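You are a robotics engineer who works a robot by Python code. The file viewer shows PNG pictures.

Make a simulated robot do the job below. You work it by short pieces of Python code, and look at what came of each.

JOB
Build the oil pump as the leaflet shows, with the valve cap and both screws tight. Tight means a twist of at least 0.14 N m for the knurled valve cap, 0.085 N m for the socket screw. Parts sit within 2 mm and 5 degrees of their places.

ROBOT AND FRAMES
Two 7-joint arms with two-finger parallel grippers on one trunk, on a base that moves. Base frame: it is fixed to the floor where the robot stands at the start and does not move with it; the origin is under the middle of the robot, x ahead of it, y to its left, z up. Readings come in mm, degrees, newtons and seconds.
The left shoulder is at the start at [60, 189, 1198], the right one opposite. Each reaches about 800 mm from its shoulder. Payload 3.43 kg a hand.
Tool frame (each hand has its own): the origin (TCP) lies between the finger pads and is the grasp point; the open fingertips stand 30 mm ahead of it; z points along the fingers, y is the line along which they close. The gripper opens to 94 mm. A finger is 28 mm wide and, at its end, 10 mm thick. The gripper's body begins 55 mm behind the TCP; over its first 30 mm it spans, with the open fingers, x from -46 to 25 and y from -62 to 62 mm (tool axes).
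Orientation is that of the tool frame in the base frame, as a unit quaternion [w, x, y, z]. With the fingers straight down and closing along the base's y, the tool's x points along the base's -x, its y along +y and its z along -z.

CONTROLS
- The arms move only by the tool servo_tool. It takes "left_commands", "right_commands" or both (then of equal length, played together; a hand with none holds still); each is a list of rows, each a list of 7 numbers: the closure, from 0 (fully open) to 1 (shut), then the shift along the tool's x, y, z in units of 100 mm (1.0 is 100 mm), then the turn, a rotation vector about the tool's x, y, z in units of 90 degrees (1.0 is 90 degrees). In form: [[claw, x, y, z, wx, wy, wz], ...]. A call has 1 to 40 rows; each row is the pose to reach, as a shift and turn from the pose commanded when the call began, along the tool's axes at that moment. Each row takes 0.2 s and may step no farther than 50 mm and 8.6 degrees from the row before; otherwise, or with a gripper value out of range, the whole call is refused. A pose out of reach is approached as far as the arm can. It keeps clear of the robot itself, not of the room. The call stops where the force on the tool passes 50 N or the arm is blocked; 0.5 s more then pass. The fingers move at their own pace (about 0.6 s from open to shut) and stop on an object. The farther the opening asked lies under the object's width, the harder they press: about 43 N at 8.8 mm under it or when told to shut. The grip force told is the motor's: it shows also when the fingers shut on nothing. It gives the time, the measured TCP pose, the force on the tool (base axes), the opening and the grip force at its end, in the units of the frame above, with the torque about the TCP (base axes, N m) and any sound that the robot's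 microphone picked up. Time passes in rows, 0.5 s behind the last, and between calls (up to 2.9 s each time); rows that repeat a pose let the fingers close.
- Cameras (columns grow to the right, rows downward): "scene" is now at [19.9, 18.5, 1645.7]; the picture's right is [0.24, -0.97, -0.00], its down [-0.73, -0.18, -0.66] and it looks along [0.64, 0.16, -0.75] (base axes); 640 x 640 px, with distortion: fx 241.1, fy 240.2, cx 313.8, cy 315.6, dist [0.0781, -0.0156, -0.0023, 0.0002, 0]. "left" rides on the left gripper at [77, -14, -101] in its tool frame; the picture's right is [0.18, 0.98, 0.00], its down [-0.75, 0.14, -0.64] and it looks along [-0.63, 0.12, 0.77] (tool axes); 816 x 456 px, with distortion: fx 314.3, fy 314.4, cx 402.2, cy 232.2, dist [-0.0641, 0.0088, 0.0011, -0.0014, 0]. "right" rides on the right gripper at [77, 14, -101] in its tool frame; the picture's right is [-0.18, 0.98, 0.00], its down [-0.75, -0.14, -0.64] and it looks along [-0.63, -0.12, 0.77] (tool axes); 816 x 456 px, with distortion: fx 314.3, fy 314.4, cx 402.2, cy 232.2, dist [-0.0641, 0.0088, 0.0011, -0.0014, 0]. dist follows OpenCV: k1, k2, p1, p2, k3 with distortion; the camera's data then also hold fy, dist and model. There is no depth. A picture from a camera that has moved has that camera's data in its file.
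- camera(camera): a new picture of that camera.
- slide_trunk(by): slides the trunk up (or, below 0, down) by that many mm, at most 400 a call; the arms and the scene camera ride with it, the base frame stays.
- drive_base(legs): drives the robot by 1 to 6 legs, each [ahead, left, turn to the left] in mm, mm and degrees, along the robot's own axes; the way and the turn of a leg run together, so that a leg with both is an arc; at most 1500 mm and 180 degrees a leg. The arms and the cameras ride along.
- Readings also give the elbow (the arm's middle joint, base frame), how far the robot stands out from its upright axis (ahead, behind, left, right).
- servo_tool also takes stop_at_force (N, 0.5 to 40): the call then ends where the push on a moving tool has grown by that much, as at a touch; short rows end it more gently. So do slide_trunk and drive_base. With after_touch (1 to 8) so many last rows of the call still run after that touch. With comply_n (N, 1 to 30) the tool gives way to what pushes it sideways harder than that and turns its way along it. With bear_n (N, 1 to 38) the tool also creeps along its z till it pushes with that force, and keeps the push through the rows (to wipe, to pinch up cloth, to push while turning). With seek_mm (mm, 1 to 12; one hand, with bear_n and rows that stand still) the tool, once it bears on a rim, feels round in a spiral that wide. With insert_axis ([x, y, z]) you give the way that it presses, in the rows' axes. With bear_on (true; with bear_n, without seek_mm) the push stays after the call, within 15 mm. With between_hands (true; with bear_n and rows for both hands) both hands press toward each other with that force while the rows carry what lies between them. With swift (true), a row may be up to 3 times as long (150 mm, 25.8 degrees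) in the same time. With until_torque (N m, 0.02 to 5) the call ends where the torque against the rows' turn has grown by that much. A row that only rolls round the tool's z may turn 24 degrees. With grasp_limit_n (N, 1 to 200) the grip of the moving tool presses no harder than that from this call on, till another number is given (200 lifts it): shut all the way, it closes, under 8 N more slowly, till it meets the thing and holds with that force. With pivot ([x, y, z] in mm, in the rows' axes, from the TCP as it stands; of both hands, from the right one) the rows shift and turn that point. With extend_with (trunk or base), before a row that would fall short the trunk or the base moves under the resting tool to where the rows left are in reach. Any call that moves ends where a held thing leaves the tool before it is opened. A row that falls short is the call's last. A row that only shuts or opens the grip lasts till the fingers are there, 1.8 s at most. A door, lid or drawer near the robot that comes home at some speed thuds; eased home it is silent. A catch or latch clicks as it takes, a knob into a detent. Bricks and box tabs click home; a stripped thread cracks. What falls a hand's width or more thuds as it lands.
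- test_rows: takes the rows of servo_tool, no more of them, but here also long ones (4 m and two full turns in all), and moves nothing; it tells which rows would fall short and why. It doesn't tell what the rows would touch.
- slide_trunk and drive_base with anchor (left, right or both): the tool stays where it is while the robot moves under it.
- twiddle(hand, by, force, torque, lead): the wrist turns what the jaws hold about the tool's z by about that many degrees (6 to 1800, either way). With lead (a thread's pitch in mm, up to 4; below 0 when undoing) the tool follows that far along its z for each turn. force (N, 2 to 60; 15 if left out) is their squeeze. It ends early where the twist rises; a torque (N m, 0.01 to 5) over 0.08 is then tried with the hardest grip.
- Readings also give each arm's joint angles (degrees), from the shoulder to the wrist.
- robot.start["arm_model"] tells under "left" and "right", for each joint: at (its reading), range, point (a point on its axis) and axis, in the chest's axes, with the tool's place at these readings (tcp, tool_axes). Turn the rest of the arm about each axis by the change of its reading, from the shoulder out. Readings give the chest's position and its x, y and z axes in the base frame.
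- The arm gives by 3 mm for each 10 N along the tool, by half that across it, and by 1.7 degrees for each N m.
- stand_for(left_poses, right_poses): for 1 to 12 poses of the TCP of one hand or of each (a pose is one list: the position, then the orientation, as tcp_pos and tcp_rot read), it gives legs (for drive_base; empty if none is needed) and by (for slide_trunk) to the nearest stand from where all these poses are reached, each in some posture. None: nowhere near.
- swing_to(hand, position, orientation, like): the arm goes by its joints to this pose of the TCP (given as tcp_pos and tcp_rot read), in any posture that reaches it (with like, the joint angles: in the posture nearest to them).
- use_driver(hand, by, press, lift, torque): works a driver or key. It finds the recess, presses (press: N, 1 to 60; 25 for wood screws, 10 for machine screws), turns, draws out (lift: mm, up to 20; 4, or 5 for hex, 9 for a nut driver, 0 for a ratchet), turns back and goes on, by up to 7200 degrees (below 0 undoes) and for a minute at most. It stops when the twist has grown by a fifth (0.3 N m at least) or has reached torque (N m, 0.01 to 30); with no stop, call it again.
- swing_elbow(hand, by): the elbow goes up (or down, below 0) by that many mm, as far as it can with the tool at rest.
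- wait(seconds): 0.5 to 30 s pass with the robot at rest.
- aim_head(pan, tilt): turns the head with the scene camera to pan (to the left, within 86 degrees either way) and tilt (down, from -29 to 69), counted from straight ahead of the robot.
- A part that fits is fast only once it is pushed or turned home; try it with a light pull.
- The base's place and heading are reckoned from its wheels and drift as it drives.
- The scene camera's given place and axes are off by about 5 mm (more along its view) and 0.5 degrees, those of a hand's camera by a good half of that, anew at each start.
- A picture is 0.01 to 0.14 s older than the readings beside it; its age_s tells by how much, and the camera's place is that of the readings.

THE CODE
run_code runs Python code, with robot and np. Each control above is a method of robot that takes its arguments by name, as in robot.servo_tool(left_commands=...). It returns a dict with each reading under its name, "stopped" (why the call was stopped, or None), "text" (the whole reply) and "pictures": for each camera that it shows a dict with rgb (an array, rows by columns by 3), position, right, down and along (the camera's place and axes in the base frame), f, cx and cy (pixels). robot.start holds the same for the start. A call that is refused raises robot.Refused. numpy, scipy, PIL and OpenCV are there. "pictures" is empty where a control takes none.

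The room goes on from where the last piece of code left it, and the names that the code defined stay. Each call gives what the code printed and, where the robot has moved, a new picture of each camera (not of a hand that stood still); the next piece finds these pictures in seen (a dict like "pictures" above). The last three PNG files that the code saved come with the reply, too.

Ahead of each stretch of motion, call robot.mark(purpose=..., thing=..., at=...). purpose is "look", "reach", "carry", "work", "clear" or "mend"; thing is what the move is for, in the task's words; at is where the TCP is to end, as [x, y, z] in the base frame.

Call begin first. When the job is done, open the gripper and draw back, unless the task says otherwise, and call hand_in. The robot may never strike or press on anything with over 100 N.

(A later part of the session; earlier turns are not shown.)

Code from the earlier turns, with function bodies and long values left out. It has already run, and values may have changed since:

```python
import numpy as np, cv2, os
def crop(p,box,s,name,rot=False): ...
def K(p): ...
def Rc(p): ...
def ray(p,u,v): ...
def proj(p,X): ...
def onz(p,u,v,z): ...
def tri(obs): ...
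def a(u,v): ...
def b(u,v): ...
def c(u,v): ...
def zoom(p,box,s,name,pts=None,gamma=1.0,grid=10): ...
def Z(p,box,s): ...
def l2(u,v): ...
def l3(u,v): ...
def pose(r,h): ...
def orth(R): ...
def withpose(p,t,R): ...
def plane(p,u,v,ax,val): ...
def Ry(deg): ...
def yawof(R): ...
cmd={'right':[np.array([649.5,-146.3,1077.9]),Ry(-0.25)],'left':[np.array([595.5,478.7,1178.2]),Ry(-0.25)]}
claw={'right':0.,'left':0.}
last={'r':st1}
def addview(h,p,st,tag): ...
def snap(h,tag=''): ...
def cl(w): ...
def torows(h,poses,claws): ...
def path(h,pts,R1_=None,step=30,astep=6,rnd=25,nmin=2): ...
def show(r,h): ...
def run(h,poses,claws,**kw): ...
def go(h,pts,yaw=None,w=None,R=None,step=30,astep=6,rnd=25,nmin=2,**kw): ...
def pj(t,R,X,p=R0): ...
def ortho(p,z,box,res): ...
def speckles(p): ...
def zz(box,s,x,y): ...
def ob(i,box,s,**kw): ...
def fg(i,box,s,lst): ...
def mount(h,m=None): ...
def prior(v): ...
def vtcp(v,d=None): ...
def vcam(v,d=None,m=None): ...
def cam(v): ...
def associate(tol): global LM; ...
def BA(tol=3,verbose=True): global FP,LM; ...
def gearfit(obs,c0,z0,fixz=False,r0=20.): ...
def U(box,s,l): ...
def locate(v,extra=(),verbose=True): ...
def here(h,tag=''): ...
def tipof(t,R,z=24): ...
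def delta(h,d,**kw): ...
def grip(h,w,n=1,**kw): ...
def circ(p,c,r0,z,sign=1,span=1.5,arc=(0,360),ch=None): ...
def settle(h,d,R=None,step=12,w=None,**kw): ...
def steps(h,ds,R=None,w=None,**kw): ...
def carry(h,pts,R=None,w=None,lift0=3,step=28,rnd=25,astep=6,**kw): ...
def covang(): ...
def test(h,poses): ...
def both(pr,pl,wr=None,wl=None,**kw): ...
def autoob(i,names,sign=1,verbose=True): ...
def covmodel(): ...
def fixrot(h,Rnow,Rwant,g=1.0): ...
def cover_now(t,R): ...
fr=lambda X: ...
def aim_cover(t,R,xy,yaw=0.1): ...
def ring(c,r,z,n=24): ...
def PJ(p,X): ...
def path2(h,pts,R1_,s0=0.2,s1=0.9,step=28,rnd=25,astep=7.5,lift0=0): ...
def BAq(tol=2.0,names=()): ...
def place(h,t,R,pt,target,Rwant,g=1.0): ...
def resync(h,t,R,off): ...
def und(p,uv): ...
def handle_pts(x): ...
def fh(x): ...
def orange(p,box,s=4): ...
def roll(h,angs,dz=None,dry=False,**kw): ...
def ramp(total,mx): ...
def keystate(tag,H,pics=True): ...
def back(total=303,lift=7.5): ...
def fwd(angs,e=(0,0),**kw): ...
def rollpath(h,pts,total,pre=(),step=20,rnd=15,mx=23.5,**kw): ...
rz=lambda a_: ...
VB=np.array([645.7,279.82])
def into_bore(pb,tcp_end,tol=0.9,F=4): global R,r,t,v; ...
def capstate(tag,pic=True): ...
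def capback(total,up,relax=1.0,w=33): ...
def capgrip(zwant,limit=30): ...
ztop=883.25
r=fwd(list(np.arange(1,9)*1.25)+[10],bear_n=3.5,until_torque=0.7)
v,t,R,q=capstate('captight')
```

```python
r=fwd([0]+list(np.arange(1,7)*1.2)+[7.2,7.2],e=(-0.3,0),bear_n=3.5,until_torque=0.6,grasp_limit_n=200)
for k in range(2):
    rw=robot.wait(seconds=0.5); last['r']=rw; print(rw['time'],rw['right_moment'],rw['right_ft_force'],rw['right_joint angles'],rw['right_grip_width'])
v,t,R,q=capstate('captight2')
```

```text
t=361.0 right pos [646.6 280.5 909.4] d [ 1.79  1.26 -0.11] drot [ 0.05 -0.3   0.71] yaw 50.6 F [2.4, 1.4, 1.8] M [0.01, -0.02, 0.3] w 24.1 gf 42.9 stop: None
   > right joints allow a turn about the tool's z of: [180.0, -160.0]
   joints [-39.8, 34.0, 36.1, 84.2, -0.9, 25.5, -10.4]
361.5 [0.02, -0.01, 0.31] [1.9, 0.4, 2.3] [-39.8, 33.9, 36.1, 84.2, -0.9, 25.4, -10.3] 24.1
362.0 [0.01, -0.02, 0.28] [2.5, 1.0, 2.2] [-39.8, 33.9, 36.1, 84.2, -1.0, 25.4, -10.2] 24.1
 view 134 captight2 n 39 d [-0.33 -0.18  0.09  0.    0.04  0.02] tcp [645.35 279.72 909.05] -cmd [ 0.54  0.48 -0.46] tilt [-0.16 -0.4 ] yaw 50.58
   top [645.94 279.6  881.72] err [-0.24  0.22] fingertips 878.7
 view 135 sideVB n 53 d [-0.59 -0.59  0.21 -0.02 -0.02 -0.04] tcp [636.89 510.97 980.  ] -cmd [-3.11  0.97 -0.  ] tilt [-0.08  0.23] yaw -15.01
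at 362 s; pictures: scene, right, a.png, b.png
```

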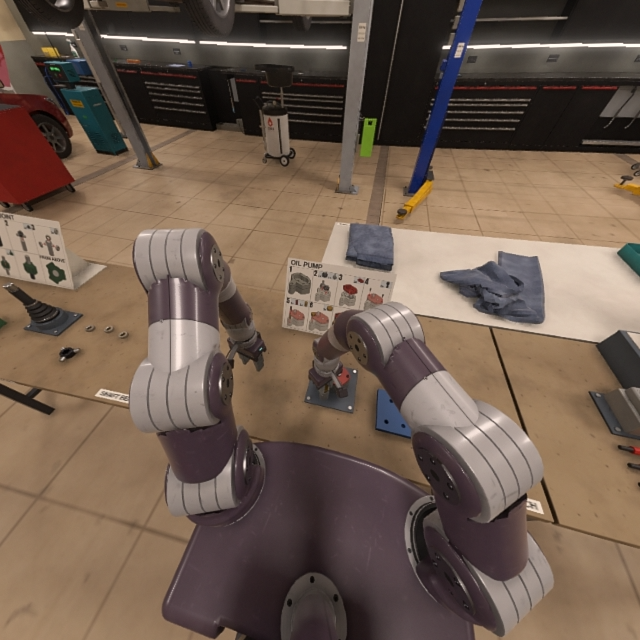

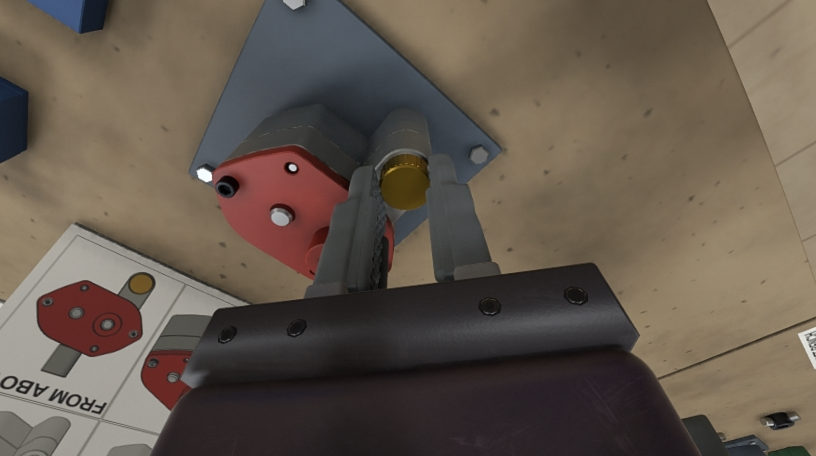

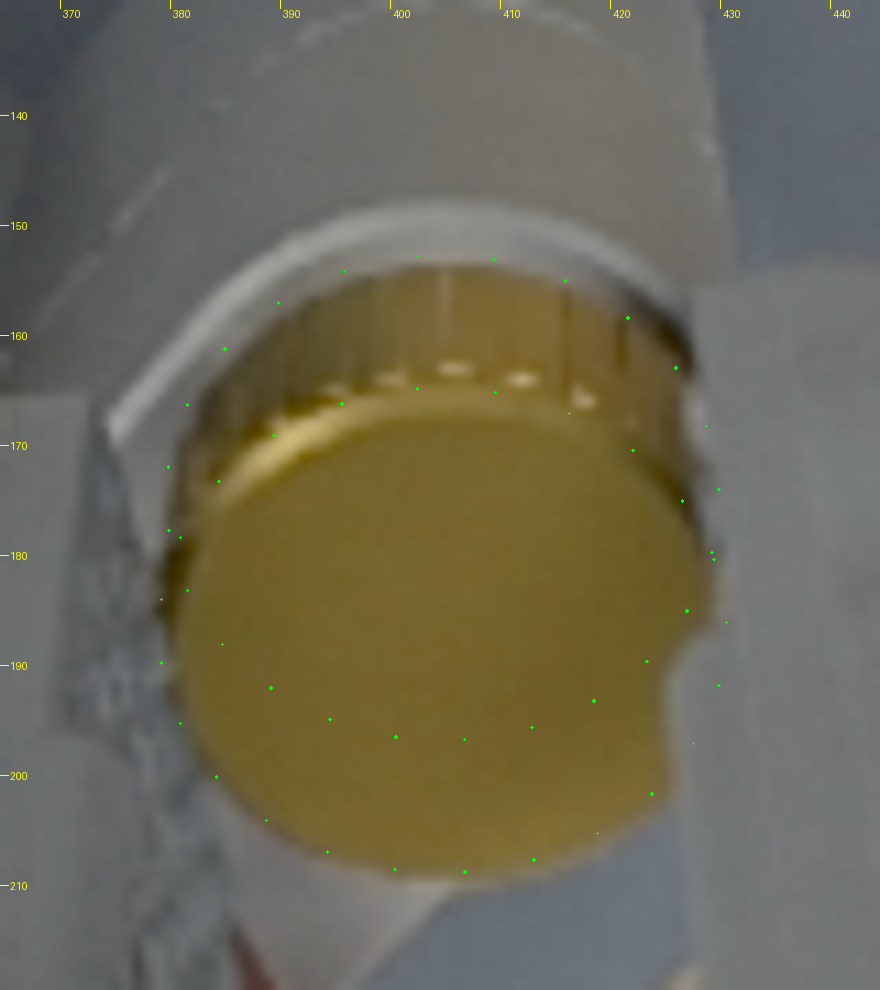

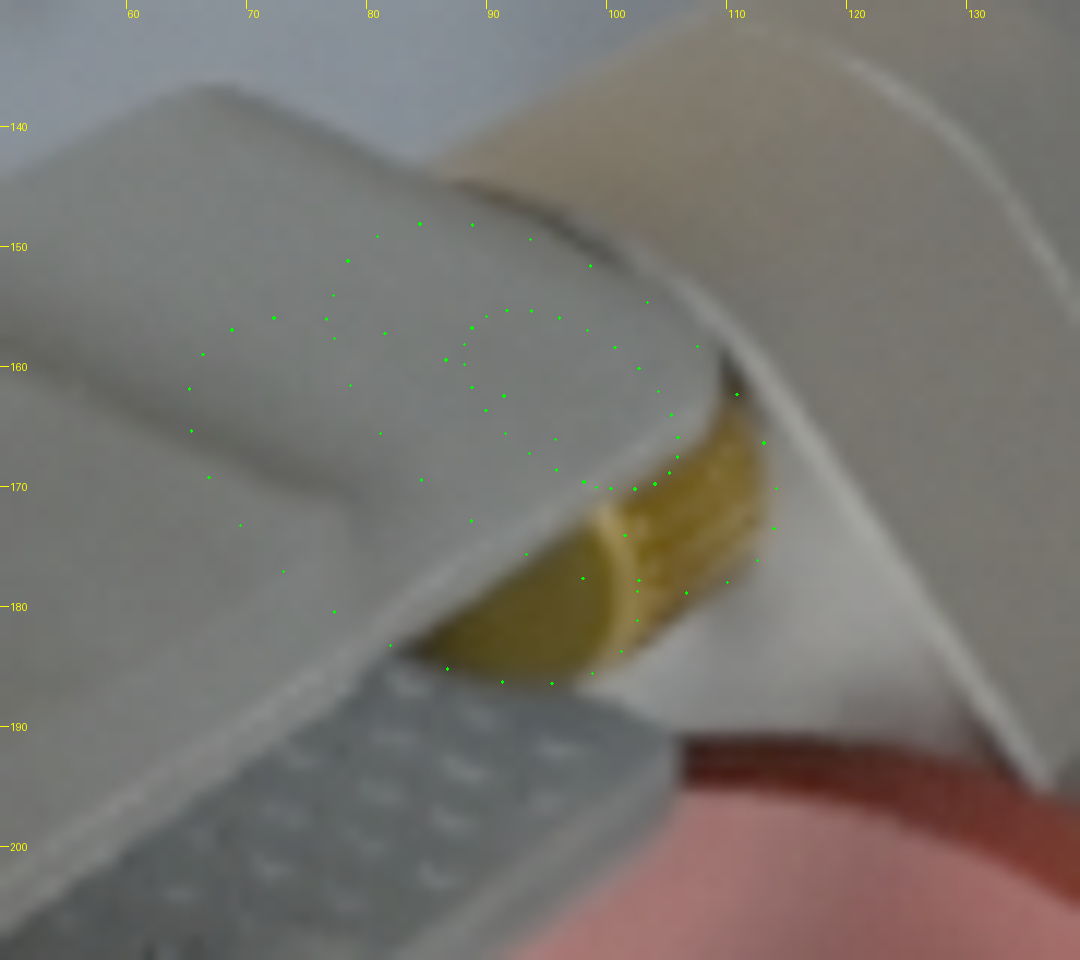

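```python
robot.mark(purpose="clear", thing="knurled valve cap", at=[600,70,1005])
r=steps('right',[[0,0,1.0],[0,0,1.0]],w=34)
print(r['stopped'])
print(r['text'][:1200])
```

```text
t=362.7 right pos [644.9 281.  908.5] d [ 0.09  1.76 -2.01] drot [ 0.05 -0.3   0.3 ] yaw 50.2 F [-0.4, 0.5, 1.0] M [0.02, -0.02, 0.02] w 34.0 gf 0.1 stop: None
   > right joints allow a turn about the tool's z of: [180.0, -160.0]
None
time: 362.7
left_tcp_pos: [638.4, 511.8, 979.2]
left_tcp_rot: [-0.002, 0.13, 0.991, -0.001]
left_ft_force: [0.7, 0.4, -0.3]
left_moment: [0.02, -0.01, -0.01]
left_grip_width: 42.3
left_grip_force: 0.1
left_joint angles: [19.8, 22.1, 21.3, 116.8, -0.2, 19.9, -34.3]
left_elbow: [520.2, 468.8, 1430.1]
right_tcp_pos: [644.9, 281.0, 908.5]
right_tcp_rot: [0.002, -0.424, 0.906, -0.003]
right_ft_force: [-0.4, 0.5, 1.0]
right_moment: [0.02, -0.02, 0.02]
right_grip_width: 34.0
right_grip_force: 0.1
right_joint angles: [-39.9, 34.0, 36.1, 84.1, -1.0, 25.5, -9.7]
right_elbow: [528.0, 183.3, 1344.6]
right joints allow a turn about the tool's z of: [180.0, -160.0]
trunk travel left (down, up): [-762.0, 228.0]
robot x, y, heading: [273.7, 217.4, -0.2]
stands out: [422.0, 243.0, 351.0, 280.0]
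chest position: [277.1, 216.7, 1189.1]
chest axes: [[1.0, -0.0061, -0.0015], [0.0061, 1.0, -0.0012], [0.0015, 0.0012, 1.0]]
head pan, tilt: [13.7, 48.5]
at 363 s; pictures: scene, right
```

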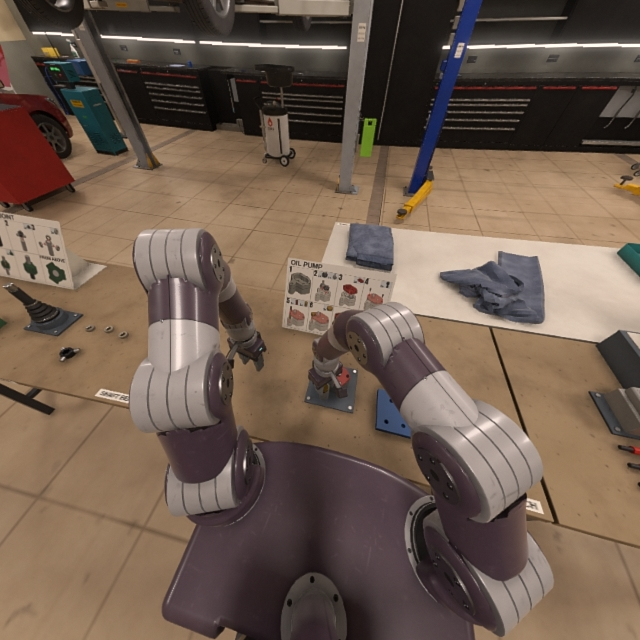

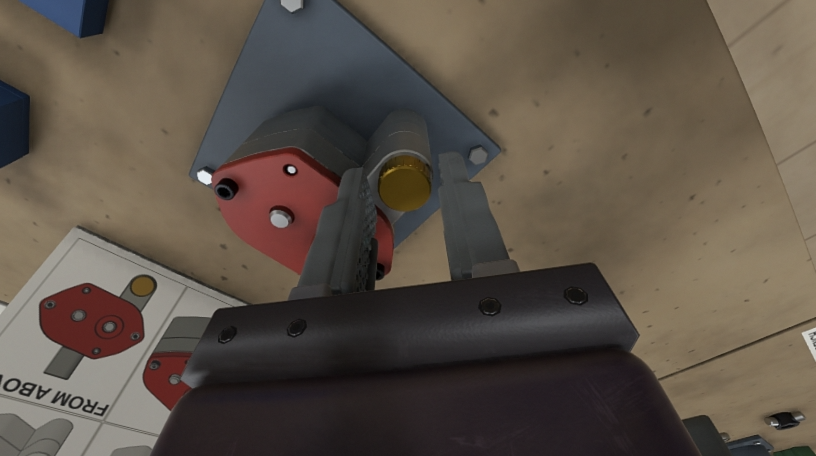

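```python
p0=cmd['right'][0].copy()
ps=path2('right',[[p0[0],p0[1],985],[610,110,1010]],Ry(25),s0=0.35,s1=0.95,step=26,rnd=25,lift0=6)
cls=[cl(34) if q[0][2]<965 else 0.0 for q in ps]
for q,c in zip(ps,cls): print(np.round(q[0],1),round(c,2))
r=run('right',ps,cls)
print(r['stopped'])
```

```text
[644.8 279.2 916.5] 0.64
[644.8 279.2 920.4] 0.64
[644.8 279.2 934.6] 0.64
[644.8 279.2 952.3] 0.64
[644.4 277.1 972.6] 0.0
[641.1 261.4 987.1] 0.0
[636.4 238.5 991. ] 0.0
[631.6 215.2 994.5] 0.0
[626.9 192.2 997.9] 0.0
[ 622.4  170.4 1001.1] 0.0
[ 618.3  150.5 1004. ] 0.0
[ 614.8  133.3 1006.6] 0.0
[ 612.   119.6 1008.6] 0.0
[ 610.4  111.9 1009.7] 0.0
[ 610.  110. 1010.] 0.0
t=366.0 right pos [ 612.2  110.8 1007.2] d [ 2.2  0.8 -2.8] drot [ 0.27 -0.17  0.54] yaw 25.5 F [-0.3, -0.7, 0.5] M [0.01, 0.02, -0.02] w 94.1 gf 0.0 stop: None
   > right joints allow a turn about the tool's z of: [180.0, -160.0]
None
at 366 s; pictures: scene, right
```

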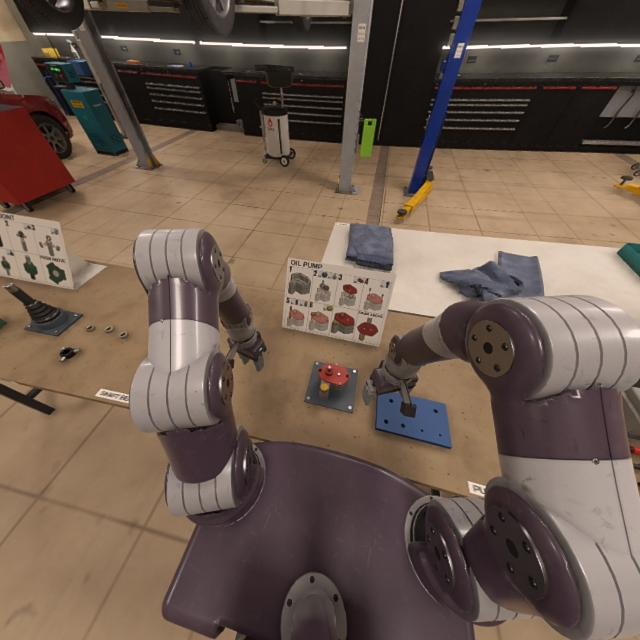

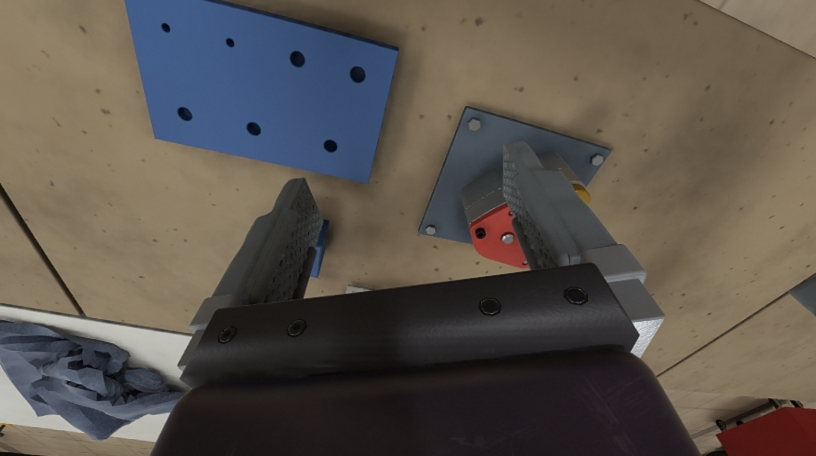

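```python
from PIL import Image
pl=robot.camera(camera='left')['pictures']['left']
psn=robot.camera(camera='scene')['pictures']['scene']
im=Image.fromarray(np.asarray(pl['rgb']).astype(np.uint8))
im.crop((20,110,220,300)).resize((1000,950),Image.LANCZOS).rotate(180).save('a.png')
im2=Image.fromarray(np.asarray(psn['rgb']).astype(np.uint8))
im2.crop((270,250,470,450)).resize((1000,1000),Image.LANCZOS).save('b.png')
im.save('c.png')
```

```text
at 366 s; pictures: a.png, b.png, c.png
```

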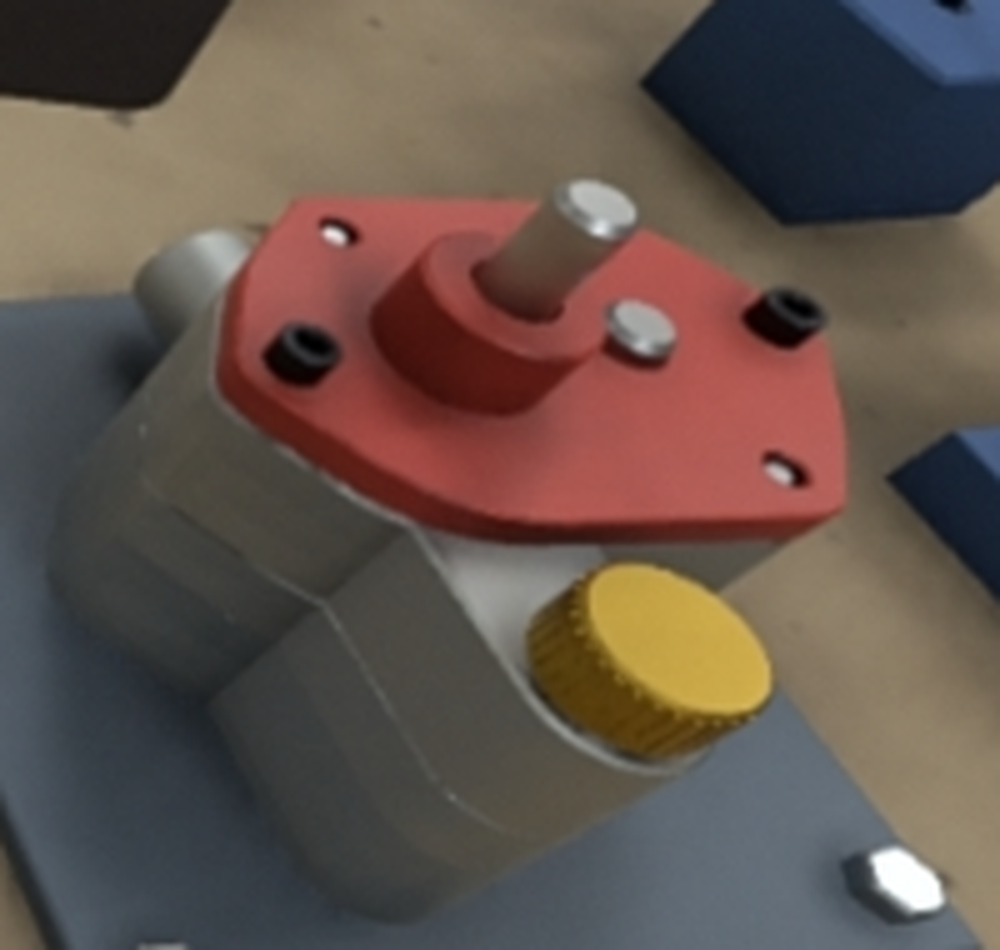

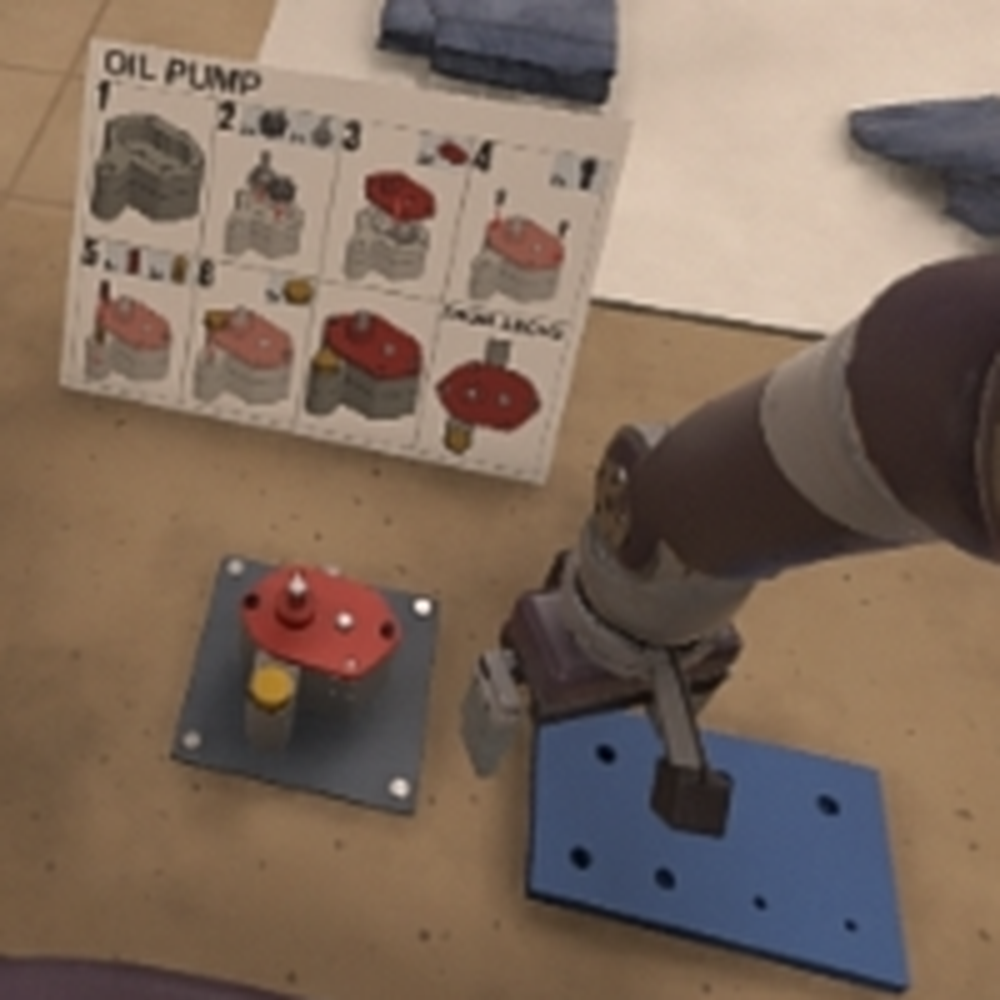

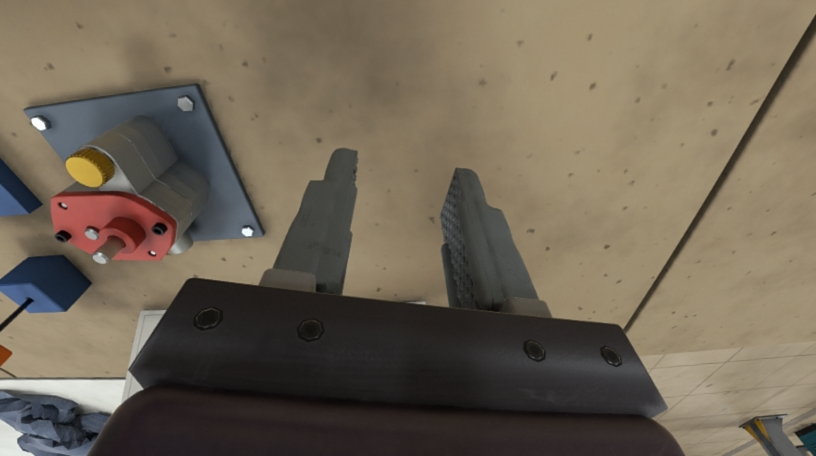

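```python
acc=[np.asarray(robot.camera(camera='left')['pictures']['left']['rgb']).astype(float) for _ in range(6)]
a=np.mean(acc,0); a=(255*(a/255)**0.75).astype(np.uint8)
Image.fromarray(a).crop((55,135,130,200)).resize((1050,910),Image.BICUBIC).rotate(180).save('a.png')
Image.fromarray(a).crop((0,240,110,380)).resize((770,980),Image.BICUBIC).rotate(180).save('b.png')
print(VB)
```

```text
[645.7  279.82]
at 366 s; pictures: a.png, b.png
```

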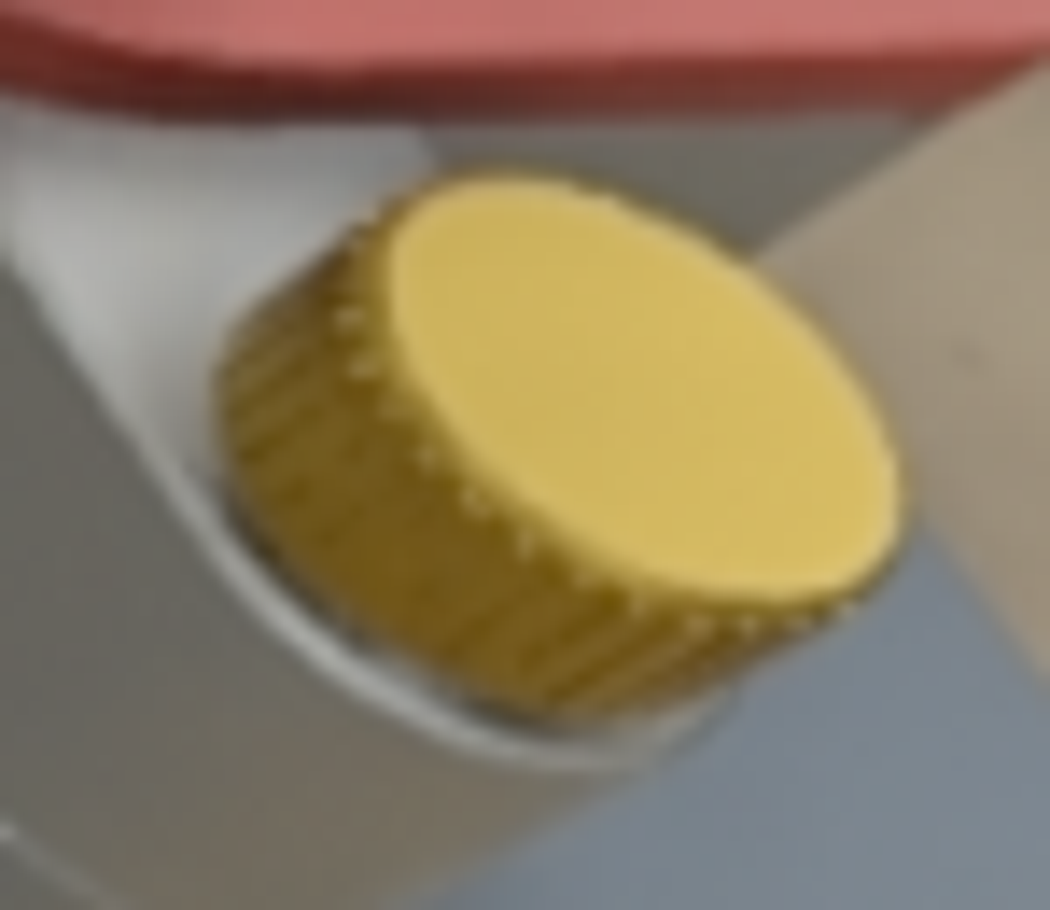

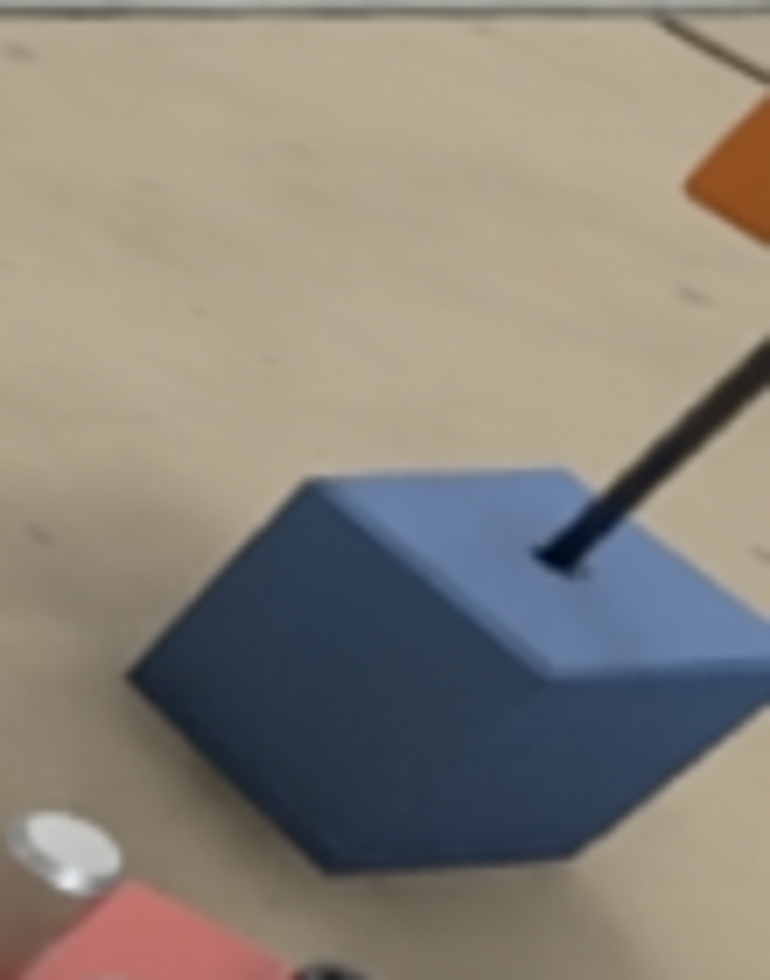

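```python
from scipy.optimize import least_squares
def back(pts): # from enlarged rotated picture to pixels
    pts=np.array(pts,float); return np.c_[55+(1050-pts[:,0])/14-.5,135+(910-pts[:,1])/14-.5]
top=back([(385,260),(420,195),(510,175),(620,197),(740,268),(840,370),(895,470),(890,540),(830,592),(740,597),(620,565),(510,490),(430,390)])
bot=back([(213,400),(225,470),(280,555),(360,630),(450,688),(540,715),(600,718)])
rim=back([(215,560),(300,655),(400,720),(500,760),(580,771),(650,762),(720,722)])
def dist(P,c,r,z):
    Q=np.array([PJ(pl,x) for x in ring(c,r,z,720)]).reshape(-1,2)
    return np.array([np.min(np.linalg.norm(Q-p,axis=1)) for p in P])
def ray(uv):
    import cv2
    K=np.array([[pl['f'],0,pl['cx']],[0,pl.get('fy',pl['f']),pl['cy']],[0,0,1]])
    n=cv2.undistortPoints(np.array(uv,float).reshape(-1,1,2),K,np.array([-0.0641,0.0088,0.0011,-0.0014,0])).reshape(-1,2)
    return n[:,:1]*np.array(pl['right'])+n[:,1:]*np.array(pl['down'])+np.array(pl['along'])
C=np.array(pl['position'],float)
def onz(uv,z):
    d=ray(uv); return (C+d*((z-C[2])/d[:,2])[:,None])[:,:2]
def res(x):
    c=x[:2]
    return np.r_[np.linalg.norm(onz(top,x[2])-c,axis=1)-x[3], np.linalg.norm(onz(bot,x[4])-c,axis=1)-x[5], np.linalg.norm(onz(rim,868.8)-c,axis=1)-x[6]]
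s=least_squares(res,[645.7,279.8,882,10,869,11,13]); print(np.round(s.x,2),np.round(s.fun,2))
for zt in (880.8,882.3):
    s=least_squares(lambda x: res([x[0],x[1],zt,*x[2:]]),[645.7,279.8,10,869,11,13]); print(zt,np.round(s.x,2),round(np.std(s.fun),3))
```

```text
[647.39 271.9  883.59  12.84 870.27  13.05  15.57] [-0.11  0.18  0.21  0.4  -0.03 -0.37 -0.07 -0.13 -0.11 -0.07  0.4   0.17 -0.47 -0.24 -0.04 -0.09 -0.05  0.27  0.12  0.04 -0.26  0.2   0.11  0.07
 -0.09 -0.16  0.13]
880.8 [648.77 268.94  13.04 867.91  13.5   17.77] 0.653
882.3 [648.02 270.56  12.94 869.2   13.25  16.54] 0.365
at 366 s; pictures: none, as the robot has not moved
```

Request:
hand_in()

```text
Handed in.
```

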